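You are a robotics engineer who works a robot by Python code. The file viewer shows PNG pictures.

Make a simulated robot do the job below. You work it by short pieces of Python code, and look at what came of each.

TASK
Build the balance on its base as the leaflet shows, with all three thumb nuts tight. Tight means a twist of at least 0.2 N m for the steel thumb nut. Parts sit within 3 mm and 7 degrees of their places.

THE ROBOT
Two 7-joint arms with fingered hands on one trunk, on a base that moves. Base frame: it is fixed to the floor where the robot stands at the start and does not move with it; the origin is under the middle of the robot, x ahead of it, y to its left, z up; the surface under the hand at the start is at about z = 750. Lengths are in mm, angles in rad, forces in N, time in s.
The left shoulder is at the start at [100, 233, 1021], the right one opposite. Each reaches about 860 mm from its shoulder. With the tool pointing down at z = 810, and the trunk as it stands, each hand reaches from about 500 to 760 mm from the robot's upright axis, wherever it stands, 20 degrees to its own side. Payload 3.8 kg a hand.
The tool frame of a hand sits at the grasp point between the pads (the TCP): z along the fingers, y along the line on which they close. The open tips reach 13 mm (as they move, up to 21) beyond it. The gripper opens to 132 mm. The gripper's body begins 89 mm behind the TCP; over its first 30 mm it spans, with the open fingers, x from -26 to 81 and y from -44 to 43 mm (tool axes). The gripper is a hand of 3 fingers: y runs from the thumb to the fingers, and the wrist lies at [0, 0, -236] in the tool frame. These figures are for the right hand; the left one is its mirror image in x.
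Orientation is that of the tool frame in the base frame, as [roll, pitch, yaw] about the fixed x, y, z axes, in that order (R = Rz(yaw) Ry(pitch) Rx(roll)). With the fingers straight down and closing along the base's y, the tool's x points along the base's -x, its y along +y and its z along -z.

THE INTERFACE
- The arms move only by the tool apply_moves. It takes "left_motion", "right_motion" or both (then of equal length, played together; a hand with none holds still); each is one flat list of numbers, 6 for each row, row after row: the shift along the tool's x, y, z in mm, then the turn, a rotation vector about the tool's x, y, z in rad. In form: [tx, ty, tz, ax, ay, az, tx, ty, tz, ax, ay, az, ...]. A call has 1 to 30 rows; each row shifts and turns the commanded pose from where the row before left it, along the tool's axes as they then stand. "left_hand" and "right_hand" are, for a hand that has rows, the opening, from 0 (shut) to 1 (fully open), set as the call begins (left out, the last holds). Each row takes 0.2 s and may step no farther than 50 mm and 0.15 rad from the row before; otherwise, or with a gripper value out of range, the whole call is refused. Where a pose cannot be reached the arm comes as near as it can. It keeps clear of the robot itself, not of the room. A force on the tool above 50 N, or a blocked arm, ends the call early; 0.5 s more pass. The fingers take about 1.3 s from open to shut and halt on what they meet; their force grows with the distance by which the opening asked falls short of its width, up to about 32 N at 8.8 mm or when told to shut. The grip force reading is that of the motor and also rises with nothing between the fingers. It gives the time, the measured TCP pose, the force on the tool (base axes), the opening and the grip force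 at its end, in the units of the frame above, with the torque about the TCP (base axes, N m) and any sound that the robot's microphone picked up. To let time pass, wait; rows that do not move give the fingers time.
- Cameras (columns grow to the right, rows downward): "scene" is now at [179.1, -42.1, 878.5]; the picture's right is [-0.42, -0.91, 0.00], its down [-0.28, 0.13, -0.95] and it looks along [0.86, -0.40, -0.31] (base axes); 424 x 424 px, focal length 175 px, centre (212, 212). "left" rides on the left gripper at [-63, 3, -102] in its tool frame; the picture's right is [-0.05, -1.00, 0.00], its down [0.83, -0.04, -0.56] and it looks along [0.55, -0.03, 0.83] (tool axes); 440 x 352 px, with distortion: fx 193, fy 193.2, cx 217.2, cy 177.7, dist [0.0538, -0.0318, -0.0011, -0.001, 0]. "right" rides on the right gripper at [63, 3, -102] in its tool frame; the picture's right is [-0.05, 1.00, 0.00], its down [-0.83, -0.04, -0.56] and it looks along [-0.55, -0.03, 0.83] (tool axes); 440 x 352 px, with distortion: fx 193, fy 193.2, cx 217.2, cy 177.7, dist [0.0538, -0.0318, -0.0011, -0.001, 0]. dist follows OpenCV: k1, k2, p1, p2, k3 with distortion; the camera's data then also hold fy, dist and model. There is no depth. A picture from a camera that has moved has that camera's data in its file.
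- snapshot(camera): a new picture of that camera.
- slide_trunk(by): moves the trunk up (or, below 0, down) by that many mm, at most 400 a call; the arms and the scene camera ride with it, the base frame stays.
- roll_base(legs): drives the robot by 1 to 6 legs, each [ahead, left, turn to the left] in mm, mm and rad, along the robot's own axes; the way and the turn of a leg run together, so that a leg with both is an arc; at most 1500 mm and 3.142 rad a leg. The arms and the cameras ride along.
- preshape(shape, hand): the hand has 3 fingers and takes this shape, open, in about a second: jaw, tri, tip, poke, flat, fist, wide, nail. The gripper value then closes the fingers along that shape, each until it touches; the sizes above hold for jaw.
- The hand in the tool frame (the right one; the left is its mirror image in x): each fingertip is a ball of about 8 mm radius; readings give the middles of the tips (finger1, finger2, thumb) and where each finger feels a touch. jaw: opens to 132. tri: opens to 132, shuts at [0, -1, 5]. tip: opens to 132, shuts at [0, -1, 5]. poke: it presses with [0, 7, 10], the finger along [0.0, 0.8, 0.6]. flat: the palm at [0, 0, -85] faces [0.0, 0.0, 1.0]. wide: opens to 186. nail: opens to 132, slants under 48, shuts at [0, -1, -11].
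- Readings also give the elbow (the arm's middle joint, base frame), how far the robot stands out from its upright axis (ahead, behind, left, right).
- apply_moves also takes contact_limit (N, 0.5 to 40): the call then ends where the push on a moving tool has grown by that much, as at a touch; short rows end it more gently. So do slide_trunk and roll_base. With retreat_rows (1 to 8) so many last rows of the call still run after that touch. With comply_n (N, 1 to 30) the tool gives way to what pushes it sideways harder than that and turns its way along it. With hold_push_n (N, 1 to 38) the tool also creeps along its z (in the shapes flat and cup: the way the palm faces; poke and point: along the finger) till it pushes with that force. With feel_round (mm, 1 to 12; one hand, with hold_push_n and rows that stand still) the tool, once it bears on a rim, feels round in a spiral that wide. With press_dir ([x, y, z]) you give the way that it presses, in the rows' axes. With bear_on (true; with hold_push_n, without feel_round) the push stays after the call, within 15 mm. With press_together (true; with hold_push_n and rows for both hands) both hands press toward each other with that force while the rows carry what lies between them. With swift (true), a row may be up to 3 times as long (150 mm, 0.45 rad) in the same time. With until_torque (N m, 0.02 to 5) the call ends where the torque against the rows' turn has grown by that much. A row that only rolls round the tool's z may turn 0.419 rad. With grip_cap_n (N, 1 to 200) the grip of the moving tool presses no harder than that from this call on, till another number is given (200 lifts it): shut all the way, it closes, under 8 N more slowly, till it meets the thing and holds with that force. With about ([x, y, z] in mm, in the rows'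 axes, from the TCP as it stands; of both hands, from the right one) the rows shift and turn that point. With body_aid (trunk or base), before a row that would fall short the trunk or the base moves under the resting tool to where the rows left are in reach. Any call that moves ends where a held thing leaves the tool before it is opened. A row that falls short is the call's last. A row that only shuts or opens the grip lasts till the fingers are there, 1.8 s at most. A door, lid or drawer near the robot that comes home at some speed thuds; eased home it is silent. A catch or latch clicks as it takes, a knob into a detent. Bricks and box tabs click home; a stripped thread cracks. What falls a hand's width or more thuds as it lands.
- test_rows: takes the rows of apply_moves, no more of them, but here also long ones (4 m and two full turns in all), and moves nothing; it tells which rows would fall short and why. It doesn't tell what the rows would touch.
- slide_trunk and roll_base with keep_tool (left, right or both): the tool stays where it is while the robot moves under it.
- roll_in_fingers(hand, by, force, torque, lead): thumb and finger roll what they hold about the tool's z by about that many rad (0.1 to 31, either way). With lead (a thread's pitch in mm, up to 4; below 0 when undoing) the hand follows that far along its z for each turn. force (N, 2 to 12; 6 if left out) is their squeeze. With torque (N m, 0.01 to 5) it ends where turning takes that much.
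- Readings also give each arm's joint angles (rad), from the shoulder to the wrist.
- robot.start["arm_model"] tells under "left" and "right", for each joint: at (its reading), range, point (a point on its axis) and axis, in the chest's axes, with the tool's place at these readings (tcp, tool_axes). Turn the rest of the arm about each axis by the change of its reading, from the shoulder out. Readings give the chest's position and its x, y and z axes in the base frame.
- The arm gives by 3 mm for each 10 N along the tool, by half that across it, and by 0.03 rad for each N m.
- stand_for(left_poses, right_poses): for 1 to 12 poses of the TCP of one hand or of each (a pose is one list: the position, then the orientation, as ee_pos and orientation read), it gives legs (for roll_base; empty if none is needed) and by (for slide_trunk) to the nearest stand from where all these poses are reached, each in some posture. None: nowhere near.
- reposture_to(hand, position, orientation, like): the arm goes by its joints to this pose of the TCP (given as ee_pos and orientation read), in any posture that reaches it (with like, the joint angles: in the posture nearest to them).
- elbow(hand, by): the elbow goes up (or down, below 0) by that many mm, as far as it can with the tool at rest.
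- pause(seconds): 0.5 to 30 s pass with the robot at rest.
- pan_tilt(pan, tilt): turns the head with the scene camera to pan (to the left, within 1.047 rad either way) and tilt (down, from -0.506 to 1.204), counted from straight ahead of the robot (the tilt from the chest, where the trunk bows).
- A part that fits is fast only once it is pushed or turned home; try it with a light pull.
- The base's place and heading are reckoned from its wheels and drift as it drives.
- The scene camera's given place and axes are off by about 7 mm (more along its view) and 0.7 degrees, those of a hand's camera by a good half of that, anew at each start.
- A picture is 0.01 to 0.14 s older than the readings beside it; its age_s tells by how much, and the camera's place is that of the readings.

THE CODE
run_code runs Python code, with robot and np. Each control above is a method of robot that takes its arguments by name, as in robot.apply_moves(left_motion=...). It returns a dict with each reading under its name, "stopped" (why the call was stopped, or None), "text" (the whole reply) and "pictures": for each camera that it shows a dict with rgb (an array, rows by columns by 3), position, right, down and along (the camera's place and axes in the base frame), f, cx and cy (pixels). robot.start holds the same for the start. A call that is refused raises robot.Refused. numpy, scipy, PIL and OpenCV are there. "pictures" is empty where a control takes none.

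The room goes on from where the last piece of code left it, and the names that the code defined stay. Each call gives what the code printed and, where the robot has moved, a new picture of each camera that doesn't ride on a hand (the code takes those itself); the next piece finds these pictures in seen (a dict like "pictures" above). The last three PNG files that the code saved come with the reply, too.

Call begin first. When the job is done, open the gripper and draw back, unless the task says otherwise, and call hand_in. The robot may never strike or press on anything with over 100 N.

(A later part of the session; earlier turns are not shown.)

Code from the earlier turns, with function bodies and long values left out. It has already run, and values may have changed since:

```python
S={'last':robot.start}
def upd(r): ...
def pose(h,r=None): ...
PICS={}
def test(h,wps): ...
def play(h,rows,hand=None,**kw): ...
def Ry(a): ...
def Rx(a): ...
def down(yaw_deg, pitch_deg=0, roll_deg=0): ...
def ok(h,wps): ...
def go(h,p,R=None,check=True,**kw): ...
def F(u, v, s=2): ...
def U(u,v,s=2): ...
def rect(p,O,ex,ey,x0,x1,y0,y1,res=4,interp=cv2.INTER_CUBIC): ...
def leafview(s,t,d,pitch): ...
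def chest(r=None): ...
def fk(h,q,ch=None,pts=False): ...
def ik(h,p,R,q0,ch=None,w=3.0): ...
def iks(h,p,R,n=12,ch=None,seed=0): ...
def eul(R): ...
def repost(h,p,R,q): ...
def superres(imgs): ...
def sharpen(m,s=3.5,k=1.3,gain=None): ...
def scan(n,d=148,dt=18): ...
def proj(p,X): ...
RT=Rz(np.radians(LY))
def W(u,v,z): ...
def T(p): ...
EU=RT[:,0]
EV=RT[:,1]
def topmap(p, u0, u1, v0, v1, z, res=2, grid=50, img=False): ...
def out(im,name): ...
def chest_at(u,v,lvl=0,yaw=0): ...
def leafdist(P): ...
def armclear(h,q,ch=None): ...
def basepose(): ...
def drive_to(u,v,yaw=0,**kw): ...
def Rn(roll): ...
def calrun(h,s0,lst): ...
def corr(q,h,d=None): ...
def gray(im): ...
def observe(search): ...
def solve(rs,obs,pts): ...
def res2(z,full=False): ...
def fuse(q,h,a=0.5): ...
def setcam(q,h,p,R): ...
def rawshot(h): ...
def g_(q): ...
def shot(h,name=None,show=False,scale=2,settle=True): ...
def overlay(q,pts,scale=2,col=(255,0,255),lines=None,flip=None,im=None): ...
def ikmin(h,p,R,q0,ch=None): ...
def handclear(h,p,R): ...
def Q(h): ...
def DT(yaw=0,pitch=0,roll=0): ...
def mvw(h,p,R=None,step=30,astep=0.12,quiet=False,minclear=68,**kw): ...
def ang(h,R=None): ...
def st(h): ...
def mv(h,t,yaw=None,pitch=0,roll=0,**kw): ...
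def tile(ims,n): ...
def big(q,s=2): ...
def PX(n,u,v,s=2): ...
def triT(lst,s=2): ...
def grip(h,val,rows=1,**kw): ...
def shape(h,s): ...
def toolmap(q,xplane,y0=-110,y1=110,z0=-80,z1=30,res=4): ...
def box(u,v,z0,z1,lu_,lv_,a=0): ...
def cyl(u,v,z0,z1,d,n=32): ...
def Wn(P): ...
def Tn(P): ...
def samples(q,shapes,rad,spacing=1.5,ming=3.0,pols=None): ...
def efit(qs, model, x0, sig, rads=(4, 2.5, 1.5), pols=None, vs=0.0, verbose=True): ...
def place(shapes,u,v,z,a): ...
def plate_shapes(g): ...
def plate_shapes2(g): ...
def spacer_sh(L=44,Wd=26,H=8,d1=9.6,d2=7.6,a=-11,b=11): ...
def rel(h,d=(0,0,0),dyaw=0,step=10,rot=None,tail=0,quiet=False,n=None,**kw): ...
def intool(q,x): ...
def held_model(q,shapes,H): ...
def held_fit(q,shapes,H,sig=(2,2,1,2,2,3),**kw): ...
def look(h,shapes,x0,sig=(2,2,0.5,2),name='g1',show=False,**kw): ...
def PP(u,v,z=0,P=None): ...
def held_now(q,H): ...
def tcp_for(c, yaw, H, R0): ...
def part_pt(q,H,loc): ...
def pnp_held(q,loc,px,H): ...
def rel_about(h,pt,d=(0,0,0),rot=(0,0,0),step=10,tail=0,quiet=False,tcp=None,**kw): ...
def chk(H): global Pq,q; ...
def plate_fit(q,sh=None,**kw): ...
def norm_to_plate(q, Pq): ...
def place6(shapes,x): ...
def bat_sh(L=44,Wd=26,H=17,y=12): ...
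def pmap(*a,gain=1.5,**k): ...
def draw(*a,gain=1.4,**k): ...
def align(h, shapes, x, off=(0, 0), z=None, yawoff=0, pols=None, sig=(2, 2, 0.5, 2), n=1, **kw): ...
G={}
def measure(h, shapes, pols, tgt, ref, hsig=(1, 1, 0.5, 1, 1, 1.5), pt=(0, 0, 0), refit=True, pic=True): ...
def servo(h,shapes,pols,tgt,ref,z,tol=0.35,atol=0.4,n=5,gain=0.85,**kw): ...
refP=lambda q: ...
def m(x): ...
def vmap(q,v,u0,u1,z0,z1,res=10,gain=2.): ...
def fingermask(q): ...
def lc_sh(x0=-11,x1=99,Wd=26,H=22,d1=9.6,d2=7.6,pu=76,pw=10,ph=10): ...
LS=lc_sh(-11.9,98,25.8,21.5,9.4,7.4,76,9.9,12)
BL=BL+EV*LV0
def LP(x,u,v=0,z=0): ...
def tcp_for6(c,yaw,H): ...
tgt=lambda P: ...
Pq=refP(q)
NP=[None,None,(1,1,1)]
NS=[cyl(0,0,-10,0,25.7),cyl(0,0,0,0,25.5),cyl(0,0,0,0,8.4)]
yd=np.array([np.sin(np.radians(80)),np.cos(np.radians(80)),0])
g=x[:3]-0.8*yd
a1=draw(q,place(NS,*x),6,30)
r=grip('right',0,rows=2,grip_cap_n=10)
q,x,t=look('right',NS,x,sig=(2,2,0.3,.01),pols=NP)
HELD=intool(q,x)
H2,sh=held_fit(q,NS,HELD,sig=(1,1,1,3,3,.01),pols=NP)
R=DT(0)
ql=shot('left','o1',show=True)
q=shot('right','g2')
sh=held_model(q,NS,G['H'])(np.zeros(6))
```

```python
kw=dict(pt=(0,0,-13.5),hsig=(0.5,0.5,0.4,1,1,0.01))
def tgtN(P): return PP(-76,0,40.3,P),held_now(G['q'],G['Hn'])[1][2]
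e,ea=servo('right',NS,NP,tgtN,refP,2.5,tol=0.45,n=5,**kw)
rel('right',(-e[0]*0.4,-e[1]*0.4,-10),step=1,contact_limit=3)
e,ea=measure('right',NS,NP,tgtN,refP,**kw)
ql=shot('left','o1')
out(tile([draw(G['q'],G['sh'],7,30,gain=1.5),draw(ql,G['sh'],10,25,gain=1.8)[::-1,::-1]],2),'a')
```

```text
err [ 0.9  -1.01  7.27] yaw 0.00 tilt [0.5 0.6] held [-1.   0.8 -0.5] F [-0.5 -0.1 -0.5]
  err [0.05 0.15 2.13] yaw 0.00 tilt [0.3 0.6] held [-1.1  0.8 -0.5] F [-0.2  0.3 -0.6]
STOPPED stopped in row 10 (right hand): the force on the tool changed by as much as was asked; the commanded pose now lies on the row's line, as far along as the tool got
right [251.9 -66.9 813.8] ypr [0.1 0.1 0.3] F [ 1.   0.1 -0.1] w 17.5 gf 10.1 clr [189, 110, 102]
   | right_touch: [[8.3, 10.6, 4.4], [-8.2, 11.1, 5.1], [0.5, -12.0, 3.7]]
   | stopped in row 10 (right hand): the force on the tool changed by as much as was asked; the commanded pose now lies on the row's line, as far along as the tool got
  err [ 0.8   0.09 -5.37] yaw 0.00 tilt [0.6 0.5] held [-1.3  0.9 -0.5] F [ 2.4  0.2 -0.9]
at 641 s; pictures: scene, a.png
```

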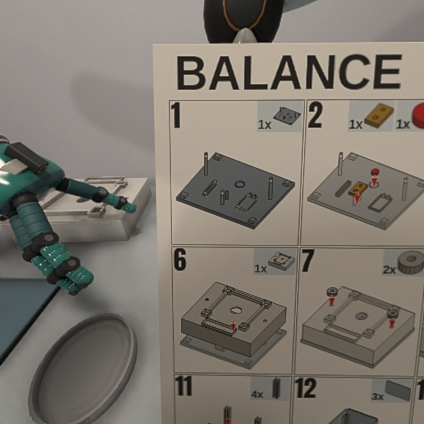

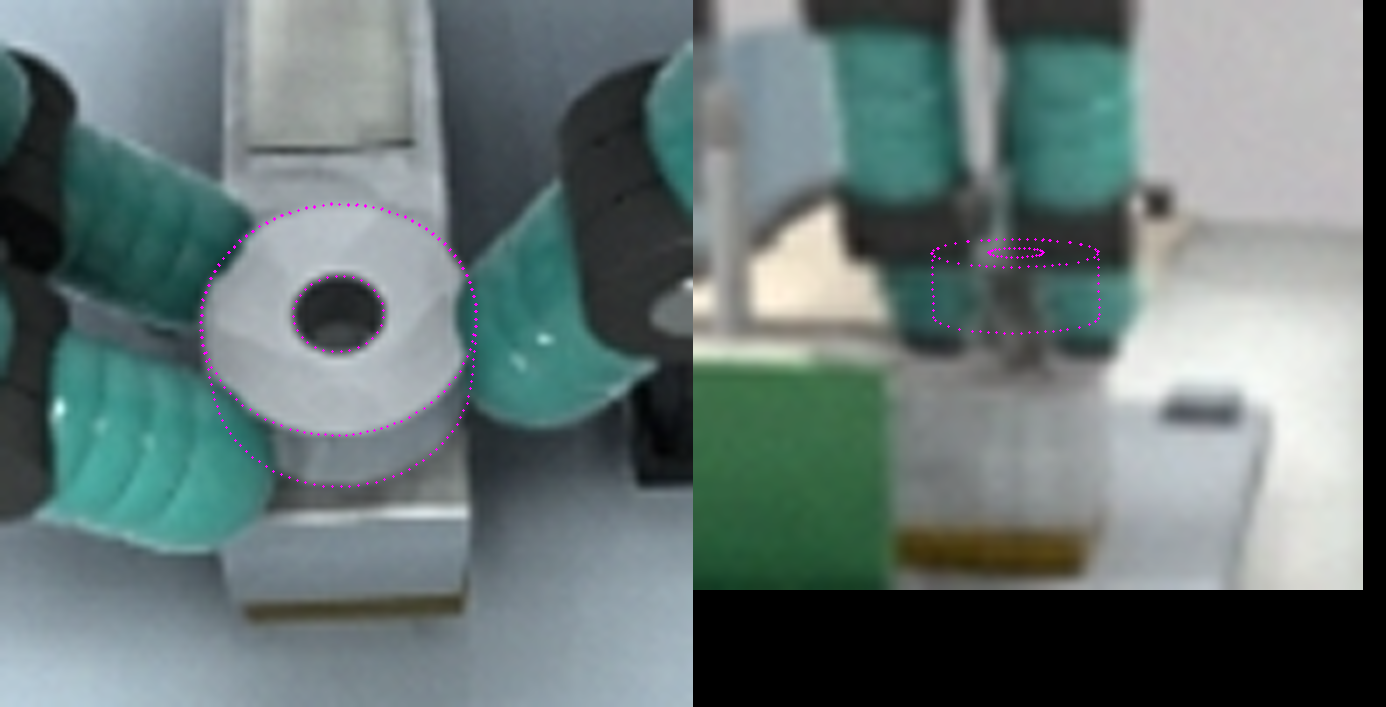

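```python
rel('right',(0.8,0,0),tail=2)
r=upd(robot.roll_in_fingers(hand='right',by=6.28,force=6,torque=0.1,lead=1.25))
print([l for l in r['text'].split('\n') if not l.startswith(('left','chest','head','robot','stands','trunk'))])
def nutfit(c0,ref,h='right'):
    q=shot(h,'m'); Pq=ref(q); c=c0(Pq)
    x=efit([q],lambda x:place(NS[1:],c[0]+x[0],c[1]+x[1],c[2]+x[2],0),[0,0,0],[0.3,0.3,3],pols=NP[1:],rads=(4,2,1.5)); print('nut top',c[2]+x[2]-Pq[2],'tcp',T(q['tcp'][0])[2]-Pq[2],T(q['tcp'][0])[:2]-c[:2])
    return q,place(NS,*(c+x),0)
q,sh=nutfit(lambda P:PP(-75.5,0,47,P),refP); out(draw(q,sh,7,30),'a')
```

```text
right [251.9 -67.1 813.9] ypr [0.1 0.1 0.3] F [1.2 0.1 0.1] w 16.9 gf 9.8 clr [189, 109, 102]
   | right_touch: [[8.4, 9.4, 5.3], [-8.8, 11.3, 6.0], [-0.2, -11.8, 3.5]]
['clock: 662.0', 'right_ee_pos: [452.8, -414.7, 812.8]', 'right_orientation: [-3.141, 0.005, -0.211]', 'right_force: [-0.3, 0.6, -0.6]', 'right_mean force: [0.17, -0.18, 0.52]', 'right_torque: [0.0, 0.03, -0.01]', 'right_grip_width: 25.3', 'right_grip_force: 0.0', 'right_shape: tip', 'right_fingertips: [[11.9, 20.9, 4.6], [-11.4, 20.7, 5.6], [0.0, -23.1, 4.8]]', 'right_joint angles: [1.752, 0.672, -1.557, 1.766, 1.492, -1.279, 3.009]', 'right_elbow: [328.3, -670.7, 1136.0]', 'fingers rolled: 6.283', 'strokes: 3']
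fit [-0.19  0.    0.41] sd [0.2  0.08 0.35] n [85] rms 0.18 
nut top 47.41396417401802 tcp 46.79360847486953 [0.081 1.47 ]
at 662 s; pictures: scene, a.png
```

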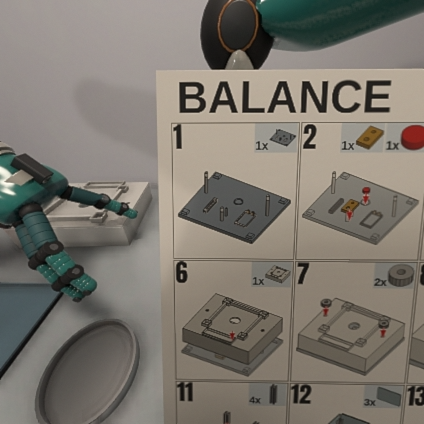

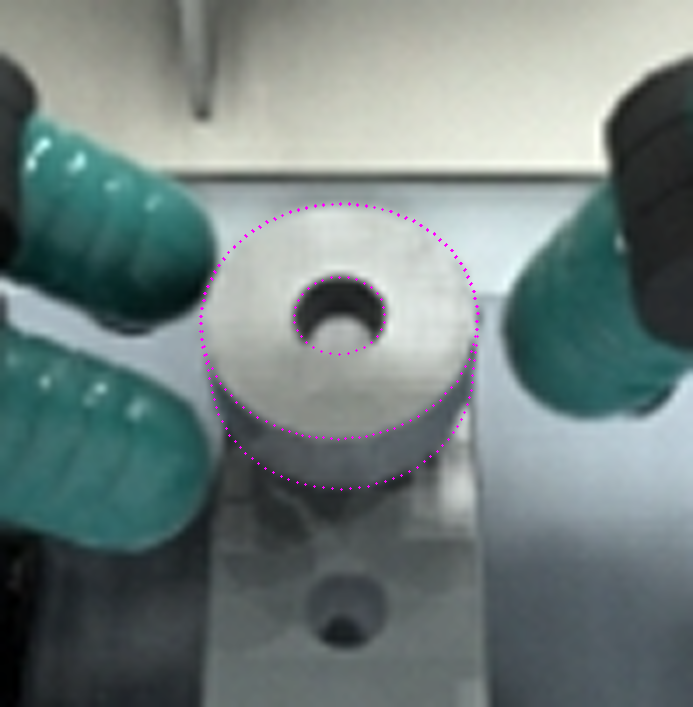

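```python
def rollinfo(r,h='right'):
    print([l for l in r['text'].split('\n') if not l.startswith(('left' if h=='right' else 'right','chest','head','robot','stands','trunk',h+'_fingertips',h+'_shape',h+'_elbow'))])
rel('right',(-0.3,-1.2,1.7),tail=1)
r=upd(robot.roll_in_fingers(hand='right',by=25,force=8,torque=0.1,lead=1.25)); rollinfo(r)
q,sh=nutfit(lambda P:PP(-75.7,0,44,P),refP); out(draw(q,sh,7,30),'a'); st('right')
```

```text
right [252.5 -64.9 814.5] ypr [-177.6    0.3   -0. ] F [-0.2 -0.1 -0.6] w 25.6 gf 0.1 clr [132, 110, 103]
['clock: 698.6', 'right_ee_pos: [450.6, -415.8, 814.1]', 'right_orientation: [3.131, -0.006, 1.254]', 'right_force: [-4.0, 1.9, 0.2]', 'right_torque: [-0.02, 0.05, -0.03]', 'right_grip_width: 16.1', 'right_grip_force: 7.4', 'right_touch: [[7.8, 9.9, 4.1], [-8.5, 9.2, 5.5], [1.0, -13.3, 5.8]]', 'right_joint angles: [1.438, 0.616, -1.161, 1.778, 1.248, -1.607, 1.48]', 'the right forearm leant on something, up to 34 N', 'hardest press of base, trunk or arm so far: 49 N', 'stops so far: 1', 'stopped: the arm was blocked (upper arm on something outside); the commanded pose is now the measured one', 'fingers rolled: 7.767', 'strokes: 4']
fit [ 0.08 -0.12  1.  ] sd [0.11 0.21 0.38] n [61] rms 0.12 
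nut top 44.995125480003594 tcp 47.83136097580689 [-0.138 -0.051]
right [252.4 -66.9 814.4] ypr [-93.7  -0.3   0.6] F [-4.3  1.2  0.2] w 15.1 gf 9.8 clr [46, 46, 102]
   | right_touch: [[7.7, 9.7, 4.8], [-8.1, 9.4, 5.3], [1.5, -12.9, 4.8]]
   | stops so far: 1
at 699 s; hardest press of base, trunk or arm so far: 49 N; pictures: scene, a.png
```

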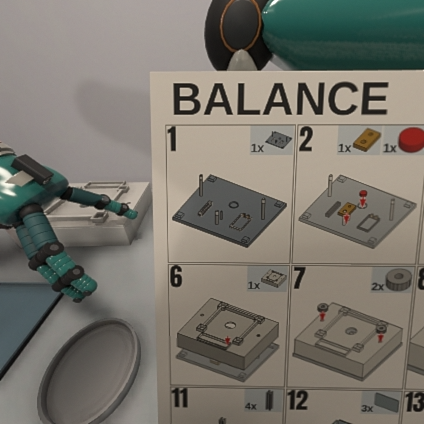

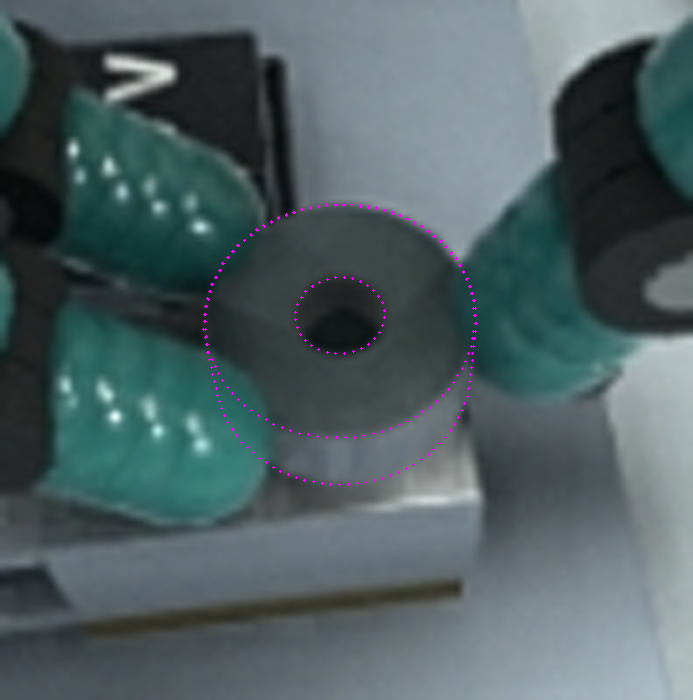

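```python
print(T(S['last']['right_elbow']))
r=upd(robot.elbow(hand='right',by=120)); st('right'); print(T(r['right_elbow']),r['right_joint angles'],T(r['chest position']))
grip('right',32/132); st('right'); print(S['last']['text'])
ql=shot('left','o2',show=True)
a=PICS['o1']; out(np.hstack([big(a,2),big(ql,2)]),'a')
```

```text
[ 178.492 -359.613 1047.9  ]
right [251.8 -67.  813.7] ypr [-93.6  -0.5   0.4] F [-3.   1.9 -0.4] w 15.8 gf 9.9 clr [158, 109, 102]
   | right_touch: [[8.9, 10.0, 4.9], [-8.6, 11.5, 5.2], [1.0, -11.4, 3.8]]
   | stops so far: 1
[ 202.626 -340.271 1169.7  ] [1.876, 0.679, -1.709, 1.787, 1.564, -1.143, 1.562] [-162.902  -40.684 1140.9  ]
right [253.5 -66.5 813.1] ypr [-93.6  -0.4   0.5] F [-1.   0.7  0.2] w 31.9 gf 0.1 clr [157, 110, 103]
   | stops so far: 1
clock: 701.9
left_ee_pos: [445.3, -229.4, 820.7]
left_orientation: [-3.141, -0.699, -1.824]
left_force: [0.2, 0.0, 0.0]
left_mean force: [-0.09, 0.19, -0.07]
left_torque: [-0.03, -0.03, 0.02]
left_grip_width: 131.7
left_grip_force: 0.0
left_shape: jaw
left_fingertips: [[-11.3, 74.6, 4.5], [11.8, 73.5, 4.8], [-0.3, -75.5, 4.9]]
left_joint angles: [1.367, 1.442, -1.52, 2.11, -1.161, 0.553, 0.572]
left_elbow: [391.0, 156.1, 1146.9]
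right_ee_pos: [451.9, -415.7, 813.1]
right_orientation: [3.133, -0.007, 1.255]
right_force: [-0.3, 0.1, 0.9]
right_mean force: [-0.76, 0.89, 0.23]
right_torque: [0.01, -0.01, 0.03]
right_grip_width: 31.9
right_grip_force: 0.1
right_shape: tip
right_fingertips: [[12.3, 24.5, 6.5], [-12.4, 23.6, 4.6], [-0.2, -25.3, 4.2]]
right_joint angles: [1.874, 0.679, -1.709, 1.784, 1.564, -1.145, 1.56]
right_elbow: [331.2, -662.1, 1170.5]
right joints allow a turn about the tool's z of: [1.396, -4.538]
trunk travel left (down, up): [-438.0, 43.0]
robot x, y, heading: [40.4, -287.5, -0.254]
stands out: [495.0, 280.0, 591.0, 362.0]
chest position: [55.2, -286.8, 1141.1]
chest axes: [[0.9227, -0.2369, -0.3041], [0.2487, 0.9686, 0.0], [0.2945, -0.0756, 0.9527]]
head pan, tilt: [0.002, 0.6]
hardest press of base, trunk or arm so far: 49 N
stops so far: 1
at 702 s; hardest press of base, trunk or arm so far: 49 N; pictures: scene, o2.png, a.png
```

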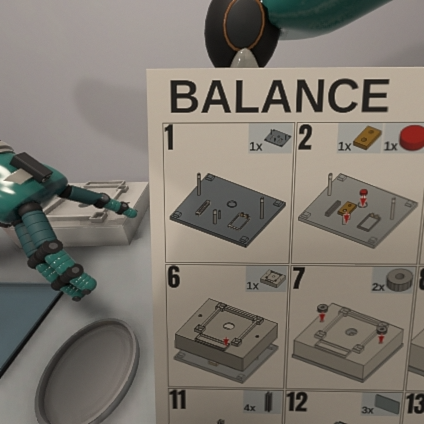

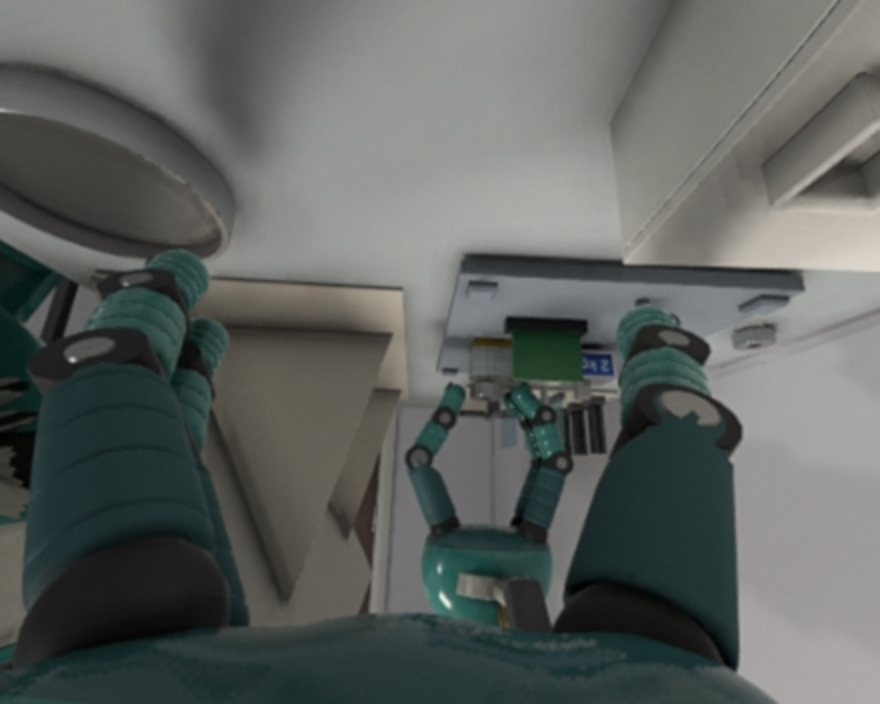

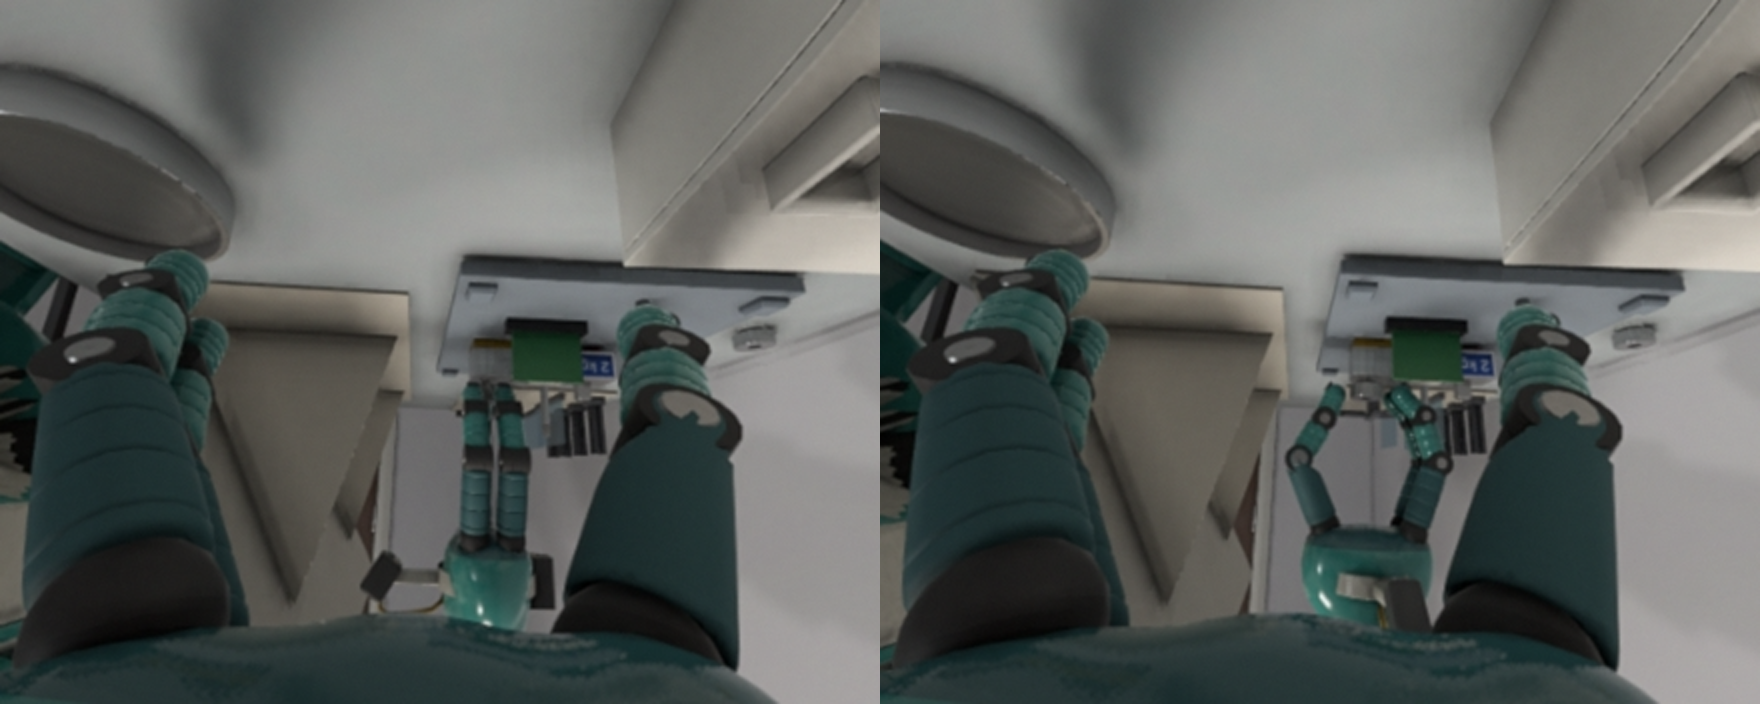

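```python
BL=BL-EU*2+EV*6
def tz(h,r=None):
    r=r or S['last']; return float(np.array(r[h+'_torque'])@pose(h,r)[1][:,2])
def keepclear(h,lim=95):
    c=armclear(h,Q(h))
    if min(c[:2])<lim:
        r=upd(robot.elbow(hand=h,by=60)); print('  elbow up',c,'->',armclear(h,Q(h)))
def spin(h,a,dz=0,row=0.35,tail=0,**kw):
    n=int(np.ceil(abs(a)/row)); return play(h,[[0,0,dz/n,0,0,a/n]]*n+[[0]*6]*tail,**kw)
def stroke(h,a=2.0,cap=10,tq=0.12,lead=1.25,wopen=27,back=True,row=0.2):
    grip(h,0,grip_cap_n=cap); y0=ang(h)[0]; t0=tz(h)
    r=spin(h,a,lead*a/6.283,row=row,until_torque=tq); turned=np.radians((y0-ang(h)[0]+90)%360-90); stop=r['stopped']
    print(' stroke %.2f'%turned,'tz %.2f->%.2f'%(t0,tz(h)),'F',np.round(r[h+'_force'],1),'z %.1f'%pose(h)[0][2],'clr',armclear(h,Q(h)),[l for l in r['text'].split('\n') if 'heard' in l])
    if stop or not back: return stop
    grip(h,wopen/132); spin(h,-turned); keepclear(h); return None
spin('right',-2.6); st('right'); print(Q('right')); keepclear('right',120)
q,sh=nutfit(lambda P:PP(-75.8,0,45,P),refP)
t=T(q['tcp'][0]); c=sh[1].mean(0); print(c-t)
```

```text
right [252.7 -67.1 813.9] ypr [55.3  0.5 -0.4] F [-0.1  0.2 -0.2] w 31.9 gf 0.1 clr [158, 112, 104]
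   | stops so far: 1
[ 1.866  0.675 -1.702  1.782  1.555 -1.155 -1.037]
  elbow up [158, 112, 104] -> [207, 112, 105]
fit [-0.02 -0.01  0.6 ] sd [0.13 0.15 0.31] n [94] rms 0.12 
nut top 45.595399367165896 tcp 47.50085462175355 [ 0.273 -0.772]
[-0.289  0.764 -1.905]
at 706 s; hardest press of base, trunk or arm so far: 49 N; pictures: scene
```

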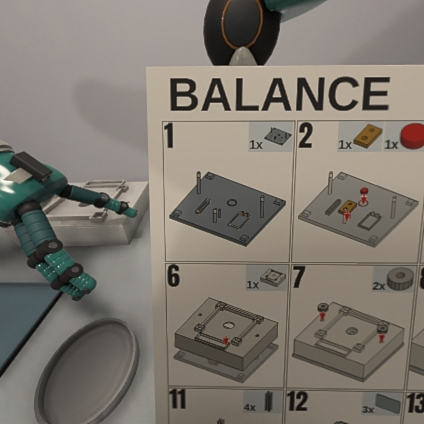

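```python
rel('right',(-0.3,0.6,-1.0),tail=1,quiet=True)
for i in range(7):
    s=stroke('right')
    if s: break
st('right')
q,sh=nutfit(lambda P:PP(-75.8,0,44,P),refP); out(draw(q,sh,7,30),'a')
```

```text
stroke 2.00 tz 0.00->-0.04 F [-3.1  1.3  0.4] z 810.4 clr [233, 110, 103] []
 stroke 2.00 tz -0.03->-0.03 F [-3.2  3.8 -0.6] z 811.9 clr [233, 110, 104] []
 stroke 2.01 tz 0.01->-0.03 F [-3.3 -0.1 -0.1] z 811.0 clr [232, 112, 105] []
 stroke 2.01 tz -0.04->-0.02 F [-2.2  1.7  1.1] z 812.2 clr [231, 110, 103] []
 stroke 2.00 tz 0.03->0.00 F [-3.1  0.3  0.6] z 811.2 clr [230, 110, 103] []
 stroke 2.00 tz 0.02->-0.08 F [-2.7  1.8  0.8] z 810.7 clr [231, 111, 104] []
STOPPED stopped in row 4 (right hand): the torque grew by the amount asked; the commanded pose is now the measured one
 stroke 0.62 tz 0.03->-0.04 F [0.9 0.1 0.2] z 811.2 clr [211, 112, 105] []
right [253.6 -67.5 811.2] ypr [20.6  0.9  0.1] F [0.8 0.3 0.2] w 16.6 gf 10.0 clr [211, 112, 105]
   | right_touch: [[7.3, 12.8, 5.0], [-6.7, 11.8, 5.1], [1.1, -10.4, 3.7]]
   | stops so far: 1
   | stopped in row 4 (right hand): the torque grew by the amount asked; the commanded pose is now the measured one
fit [ 0.16  0.04 -0.05] sd [0.21 0.11 0.36] n [59] rms 0.19 
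nut top 43.9462424562704 tcp 45.26845526053921 [ 1.886 -0.837]
at 748 s; hardest press of base, trunk or arm so far: 49 N; pictures: scene, a.png
```

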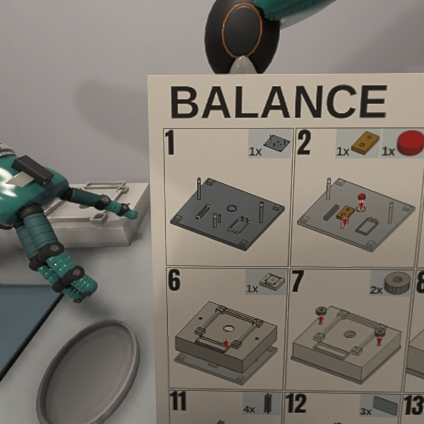

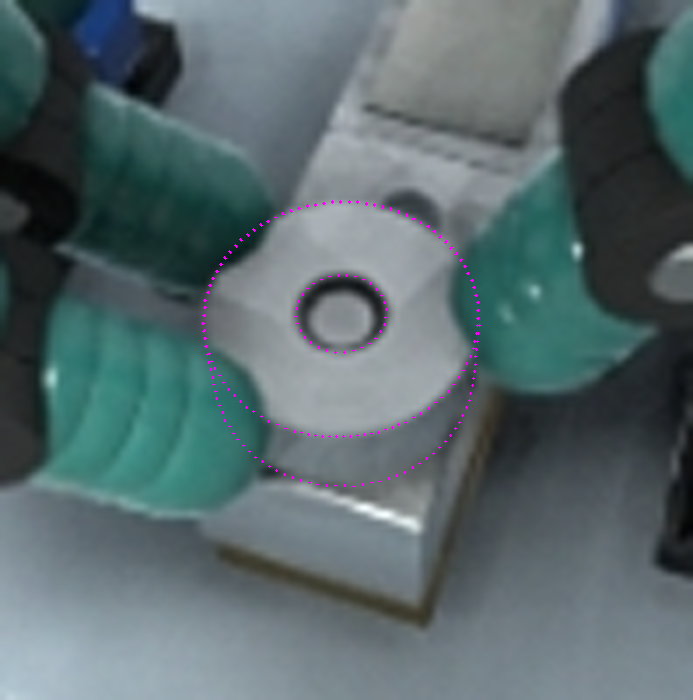

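```python
grip('right',28/132); spin('right',-0.25)
q,sh=nutfit(lambda P:PP(-75.8,0,43.5,P),refP); t=T(q['tcp'][0]); c=sh[1].mean(0); yd=RT.T@q['tcp'][1][:,1]
g=c-1.0*yd; rel('right',(g[0]-t[0],g[1]-t[1],-1.6),tail=1)
grip('right',0,grip_cap_n=7); grip('right',0,rows=3,grip_cap_n=28); st('right')
def tighten(h,goal=0.33,da=0.05,n=16):
    log=[]
    for i in range(n):
        r=spin(h,da,tail=2); t_=[tz(h)]
        for k in range(2): upd(robot.apply_moves(**{h+'_motion':[0.]*6})); t_.append(tz(h))
        m_=-np.mean(t_); print('  yaw %.1f'%ang(h)[0],'torque %.3f'%m_,np.round(t_,2),'F',np.round(r[h+'_mean force'],1),'w',r[h+'_grip_width'],r[h+'_grip_force'],[l for l in r['text'].split('\n') if 'heard' in l])
        if m_>goal or r['stopped']: break
    return m_
tighten('right')
```

```text
fit [ 0.42 -0.11  0.02] sd [0.15 0.11 0.3 ] n [98] rms 0.17 
nut top 43.523545748069296 tcp 46.06441112653931 [ 1.059 -1.295]
right [253.5 -66.8 808.8] ypr [34.7  0.8  0.1] F [ 0.3  0.6 -0.7] w 27.2 gf 0.0 clr [208, 111, 106]
   | stops so far: 1
right [254.6 -68.4 808.2] ypr [34.6  0.8  0.1] F [ 0.4 -1.2  0. ] w 16.7 gf 27.8 clr [208, 112, 106]
   | right_touch: [[7.4, 12.0, 4.9], [-9.2, 11.0, 4.5], [-0.4, -10.6, 3.9]]
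   | stops so far: 1
  yaw 32.1 torque 0.050 [-0.07 -0.03 -0.05] F [-0.4 -2.5  0.2] w 16.7 28.2 []
  yaw 29.4 torque 0.100 [-0.12 -0.09 -0.09] F [-0.4 -2.8  0.1] w 16.2 27.8 []
  yaw 26.6 torque 0.180 [-0.17 -0.19 -0.18] F [-0.1 -0.8 -0.1] w 16.2 27.9 []
  yaw 23.9 torque 0.176 [-0.17 -0.2  -0.16] F [-0.4 -2.6  0.1] w 16.1 27.9 []
  yaw 20.7 torque 0.177 [-0.18 -0.18 -0.17] F [-0.8 -2.6  0.1] w 16.1 27.9 []
  yaw 17.9 torque 0.183 [-0.19 -0.16 -0.2 ] F [ 0.7 -3.2 -2.8] w 16.1 27.9 []
  yaw 15.1 torque 0.173 [-0.15 -0.2  -0.17] F [ 0.3 -3.2 -3.3] w 16.2 27.9 []
  yaw 12.5 torque 0.187 [-0.2  -0.14 -0.22] F [ 0.  -2.9  0.3] w 16.2 27.9 []
  yaw 9.2 torque 0.197 [-0.18 -0.2  -0.21] F [ 1.9 -3.6 -0.6] w 16.1 27.7 []
  yaw 6.5 torque 0.197 [-0.19 -0.2  -0.2 ] F [ 1.7 -3.4 -1.9] w 16.0 27.8 []
  yaw 3.6 torque 0.230 [-0.22 -0.25 -0.22] F [ 0.8 -4.1 -0. ] w 15.9 27.7 []
  yaw 1.1 torque 0.230 [-0.22 -0.24 -0.23] F [ 1.  -3.8  0.1] w 15.9 27.9 []
  yaw -1.9 torque 0.243 [-0.22 -0.26 -0.25] F [-0.2 -2.2 -0.4] w 16.0 27.7 []
  yaw -4.8 torque 0.257 [-0.24 -0.26 -0.27] F [ 1.  -2.7  0.1] w 16.0 28.5 []
  yaw -7.6 torque 0.257 [-0.24 -0.25 -0.28] F [ 1.2 -3.3 -0.3] w 16.0 28.0 []
  yaw -10.7 torque 0.290 [-0.3  -0.26 -0.31] F [-0.6 -2.6 -0.2] w 15.8 28.3 []
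at 775 s; hardest press of base, trunk or arm so far: 49 N; pictures: scene
```

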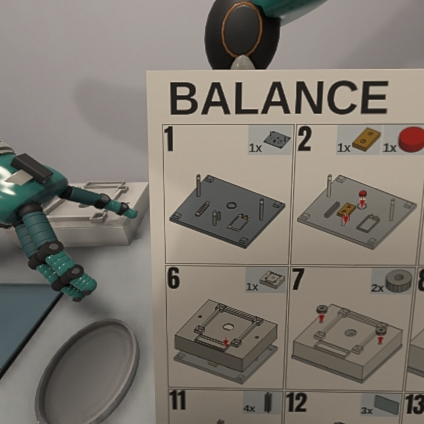

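```python
tighten('right',goal=0.34,n=8); st('right')
q=shot('right','m'); a1=draw(q,sh,7,35)
grip('right',28/132); st('right'); rel('right',(0,0,70),step=12); keepclear('right')
q=shot('right','m',show=True); Pq=refP(q); print(Pq)
x=efit([q],lambda x:place6(LS[:2]+LS[4:],x),[*PP(-76,0,29.5,Pq),Pq[3],0,0],[2,2,1,2,2,3]); print(x[:3]-PP(-76,0,29.5,Pq)); out(a1,'a')
```

```text
yaw -13.3 torque 0.260 [-0.25 -0.3  -0.23] F [ 0.7 -2.8 -0. ] w 15.8 27.8 []
  yaw -16.0 torque 0.293 [-0.3  -0.32 -0.26] F [-0.8 -2.1  0.1] w 15.8 27.5 []
  yaw -19.0 torque 0.320 [-0.35 -0.31 -0.3 ] F [-1.5 -2.9 -0.3] w 15.8 27.4 []
  yaw -22.0 torque 0.340 [-0.34 -0.35 -0.33] F [-1.2 -3.2 -0.2] w 15.8 27.7 []
right [253.4 -68.4 809.6] ypr [-22.    0.9   0.5] F [-0.  -3.  -0.1] w 15.8 gf 28.3 clr [218, 108, 103]
   | right_touch: [[7.5, 12.0, 5.2], [-8.3, 9.9, 5.3], [1.6, -11.0, 4.2]]
   | stops so far: 1
right [253.1 -67.  809.8] ypr [-22.5   0.8   0.5] F [-0.2 -0.9 -0.2] w 28.7 gf 0.1 clr [219, 109, 103]
   | stops so far: 1
right [255.2 -66.4 879.8] ypr [-22.6   0.5   0.5] F [ 0.4 -0.2  0.6] w 28.7 gf 0.0 clr [241, 151, 107]
   | stops so far: 1
[328.56  -67.089 766.165  -0.726]
fit [252.47 -65.63 795.33  -1.67  -1.83   0.31] sd [0.22 0.16 0.69 0.12 0.51 0.34] n [209] rms 0.22 
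[-0.092  0.496 -0.331]
at 784 s; hardest press of base, trunk or arm so far: 49 N; pictures: scene, m.png, a.png
```

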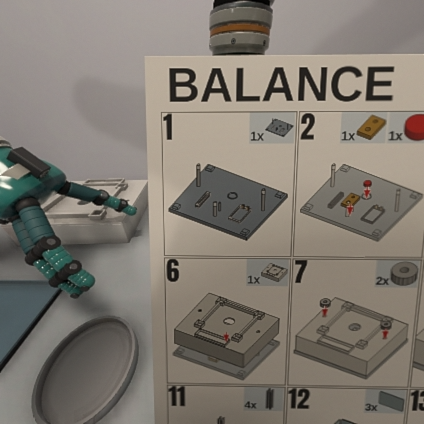

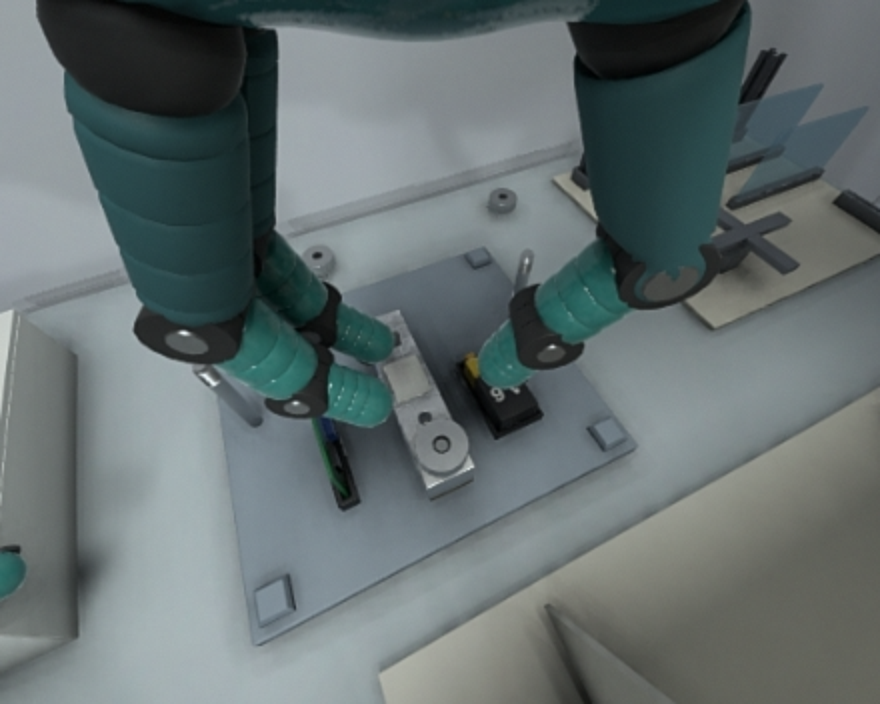

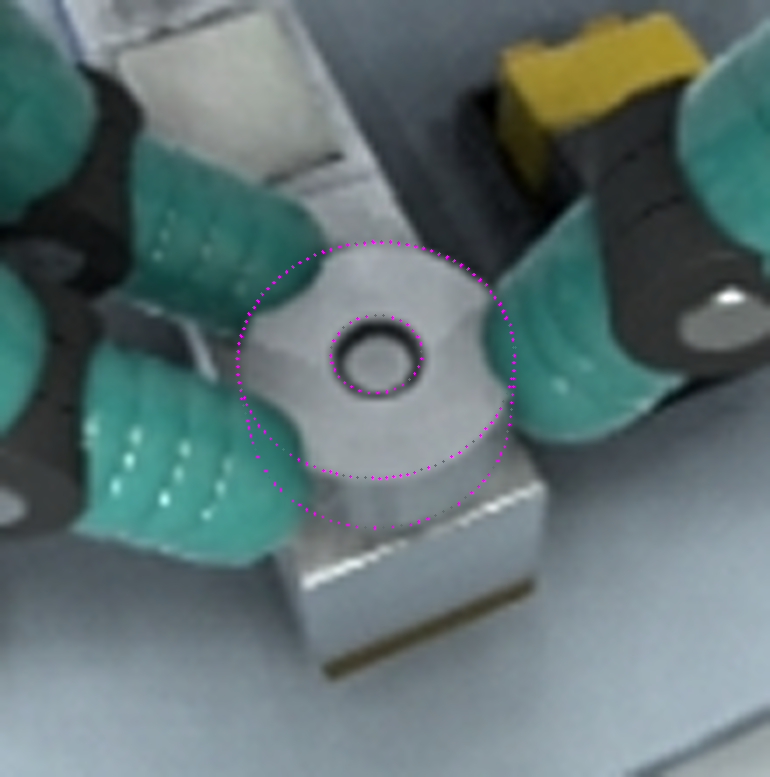

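```python
mv('right',(300,-150,930),0); mv('right',(330,-340,960),0)
mv('left',(200,140,900),90,-30); mv('left',(260,220,930),0); 
mv('left',(340,215,920),0); shot('left','h1',show=True)
mv('left',(340,230,900),90); shot('left','h2',show=True)
mv('left',(330,215,900),175); shot('left','h3',show=True)
```

```text
right [ 299.8 -148.7  930.3] ypr [-0.  -0.1  0.3] F [-0.3 -0.2 -0.6] w 28.7 gf 0.1 clr [236, 219, 155]
   | stops so far: 1
right [ 329.3 -342.4  961.9] ypr [ 0.1 -0.   0.1] F [ 0.3 -0.7  1. ] w 28.7 gf 0.0 clr [259, 235, 187]
   | stops so far: 1
left [198.8 141.1 900.4] ypr [ 90.1 -29.7  -0.4] F [ 0.6 -0.7  0.4] w 131.7 gf 0.1 clr [353, 284, 199]
   | stops so far: 1
left [261.6 218.8 930. ] ypr [-0.4 -0.3  0.1] F [0.8 0.3 0.5] w 131.7 gf 0.0 clr [350, 297, 251]
   | stops so far: 1
left [340.  214.8 918.9] ypr [ 0.2 -0.3 -0.1] F [-0.9 -0.  -0.7] w 131.7 gf 0.1 clr [348, 328, 293]
   | stops so far: 1
left [340.6 229.8 900.9] ypr [89.8 -0.2 -0.1] F [-0.9 -0.   0.1] w 131.7 gf 0.1 clr [350, 329, 304]
   | stops so far: 1
left [329.4 216.  900. ] ypr [175.2  -0.1  -0.2] F [ 0.1  0.7 -1.2] w 131.7 gf 0.1 clr [349, 311, 285]
   | stops so far: 1
at 801 s; hardest press of base, trunk or arm so far: 49 N; pictures: scene, h1.png, h2.png, h3.png
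```

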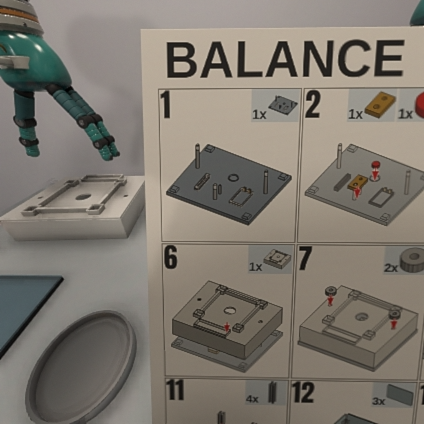

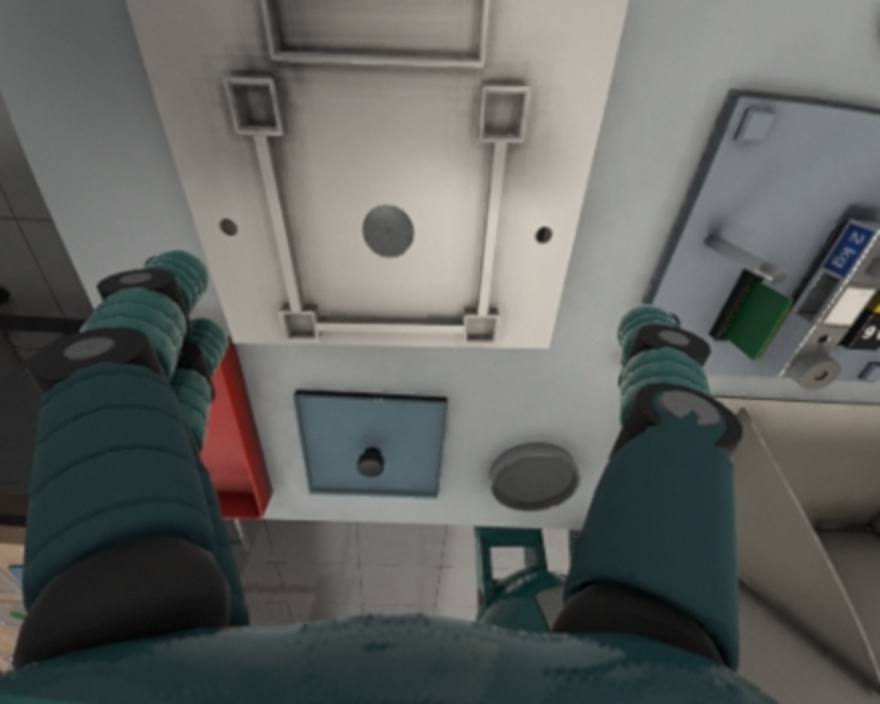

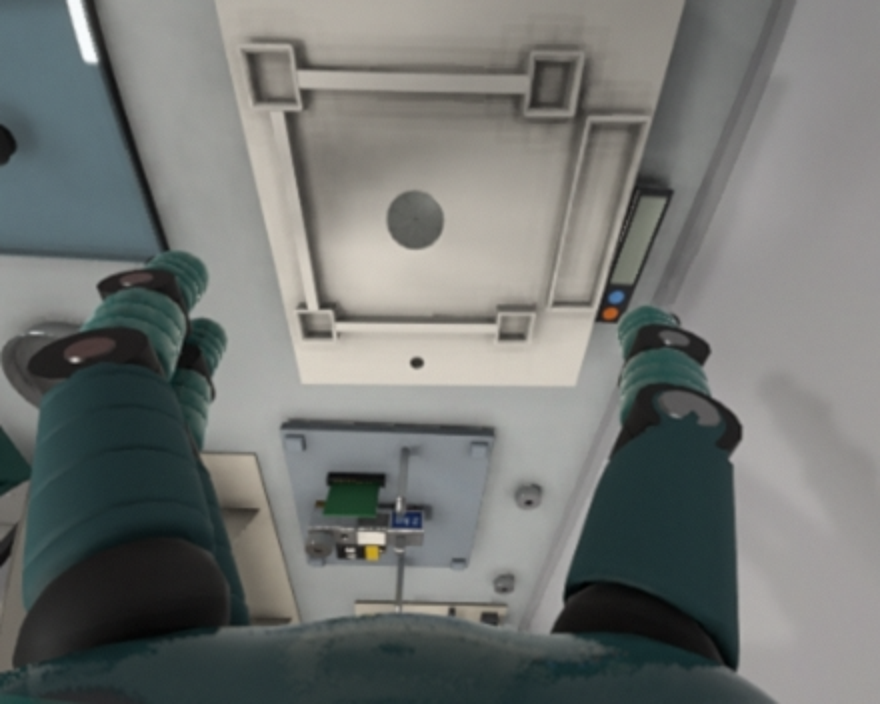

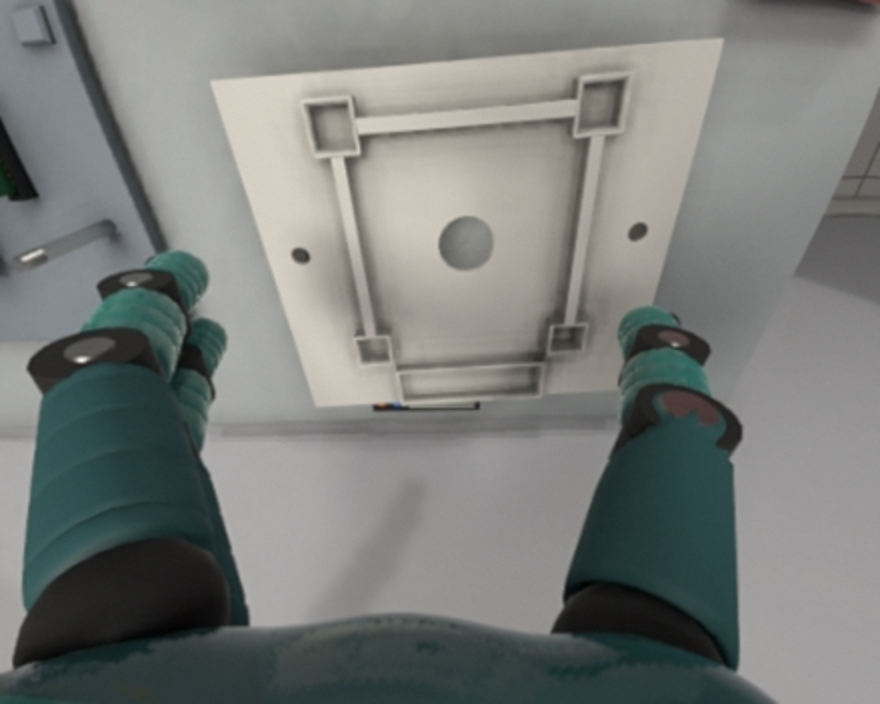

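```python
_st=st
def st(h):
    r=S['last']; print(h,T(pose(h)[0]).round(1),'ypr',ang(h).round(1),'F',(RT.T@np.array(r.get(h+'_mean force',r[h+'_force']))).round(1),'w',r[h+'_grip_width'],'gf',r[h+'_grip_force'],'clr',armclear(h,Q(h)))
    for l in r['text'].split('\n'):
        if any(w in l for w in ('sound',h+'_touch','short','reach','slip','heard','felt','leant','blocked')) : print('   |',l)
        if l.startswith('stops so far') and l!='stops so far: 1': print('   |',l)
for nm,l in dict(c=[('h1',388,231),('h2',415,219),('h3',466,242)],r=[('h1',544,234),('h2',417,363),('h3',301,255)],l=[('h1',228,227),('h3',638,231)],s1=[('h1',480,327),('h2',316,324),('h3',331,126)],s2=[('h1',504,113),('h2',515,326),('h3',374,350)],
  c1=[('h1',550,348),('h2',301,384),('h3',211,81)],c2=[('h2',576,386),('h3',316,407)],c3=[('h1',232,343),('h3',723,39)],f1=[('h1',486,68),('h2',550,310),('h3',395,369)],f2=[('h2',649,117),('h3',541,397)]).items(): print(nm,*triT(l))
out(topmap(PICS['h2'],235,445,80,330,811,5,grid=10),'a')
```

```text
c [334.5 237.  800. ] [0.2, 0.3, 0.2]
r [338.  146.5 802.5] [0.2, 0.5, 0.5]
l [331.6 327.  802.7] [0.0, 0.0]
s1 [278.4 176.7 809.8] [0.7, 0.5, 0.4]
s2 [395.6 180.4 810.1] [0.4, 0.4, 0.2]
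c1 [261.  126.3 803.6] [0.6, 0.6, 0.8]
c2 [447.  131.9 802.5] [0.3, 0.3]
c3 [253.9 342.2 803.7] [0.6, 0.6]
f1 [412.8 191.3 808.5] [1.3, 2.0, 0.9]
f2 [436.  287.  811.7] [0.1, 0.1]
at 801 s; hardest press of base, trunk or arm so far: 49 N; pictures: a.png
```

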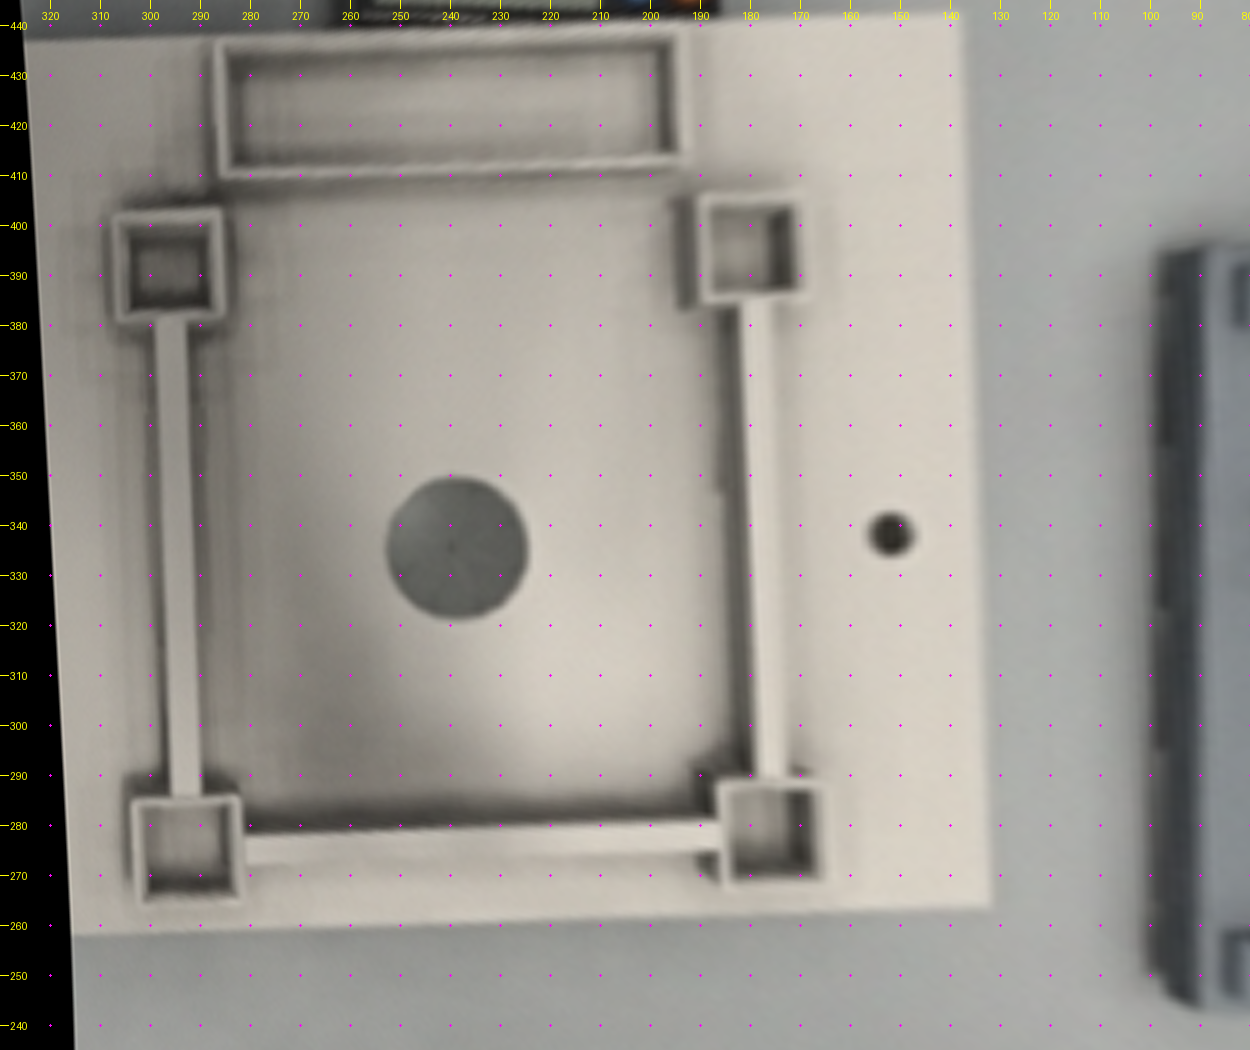

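```python
def hs_sh(cu=-15,L=186,Wd=216,H=52,dc=30,db=9.6,sp=58.5,so=22,sh_=8,fu=-90,fl=27,fw=94,fh=6):
    s=[box(cu,0,-H,0,L,Wd),box(cu,0,-0.01,0,L,Wd),cyl(0,0,0,0,dc),cyl(0,90,0,0,db),cyl(0,-90,0,0,db)]
    s+=[box(a*sp,b*sp,sh_-0.01,sh_,so-4,so-4) for a in(-1,1) for b in (-1,1)]
    s+=[box(fu,0,fh-0.01,fh,fl-4,fw-4)]
    return s
HP=[(-1,-1,-1),(-1,-1,-1),(1,1,1),(1,1,1),(1,1,1)]+[(1,1,1)]*5
qs=[PICS[n] for n in('h1','h2','h3')]
x=efit(qs,lambda x:place(hs_sh(*x[4:]),*x[:4]),[334.7,237,802.7,182,-15,186,216,52,30,9.6,58.5,22,8,-90,27,94,6],[2,2,2,1]+[2]*13,vs=0.4,rads=(3,2,1.5,1.2),pols=HP); HO=x[:4].copy(); HG=x[4:].copy(); HSH=hs_sh(*HG)
out(tile([draw(q,[P+o for P in place(HSH,*HO)],3,5,gain=1.1) for q,o in zip(qs[1:],efit.off[1:])],2),'a')
mv('left',(330,230,930),90)
r=shape('left','wide'); print(r['left_grip_width'],r['left_fingertips']); r=grip('left',1.0,rows=2); print(r['left_grip_width'],r['left_fingertips'])
q=shot('left','m',show=True)
```

```text
fit [334.92 236.7  803.35 181.9  -15.12 185.62 216.1   52.    29.7    9.16  57.87  21.28   9.17 -89.44  27.2   94.38   6.46] sd [0.19 0.19 0.29 0.01 0.05 0.2  0.22 1.67 0.1  0.14 0.08 0.07 0.18 0.14 0.13 0.18 0.24] n [1025, 1156, 1216] rms 0.15 [-0.3 -0.1 -0.2  0.3 -0.1  0.3  0.   0.1 -0.1]
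left [330.5 230.9 928.9] ypr [89.9 -0.1  0.1] F [ 0.4  0.2 -0.1] w 131.7 gf 0.0 clr [349, 337, 298]
185.7 [[-11.6, 102.4, -12.4], [11.8, 101.5, -12.1], [0.2, -102.3, -14.8]]
185.7 [[-11.5, 101.7, -13.1], [12.2, 101.4, -13.0], [0.2, -102.3, -14.8]]
at 807 s; hardest press of base, trunk or arm so far: 49 N; pictures: scene, a.png, m.png
```

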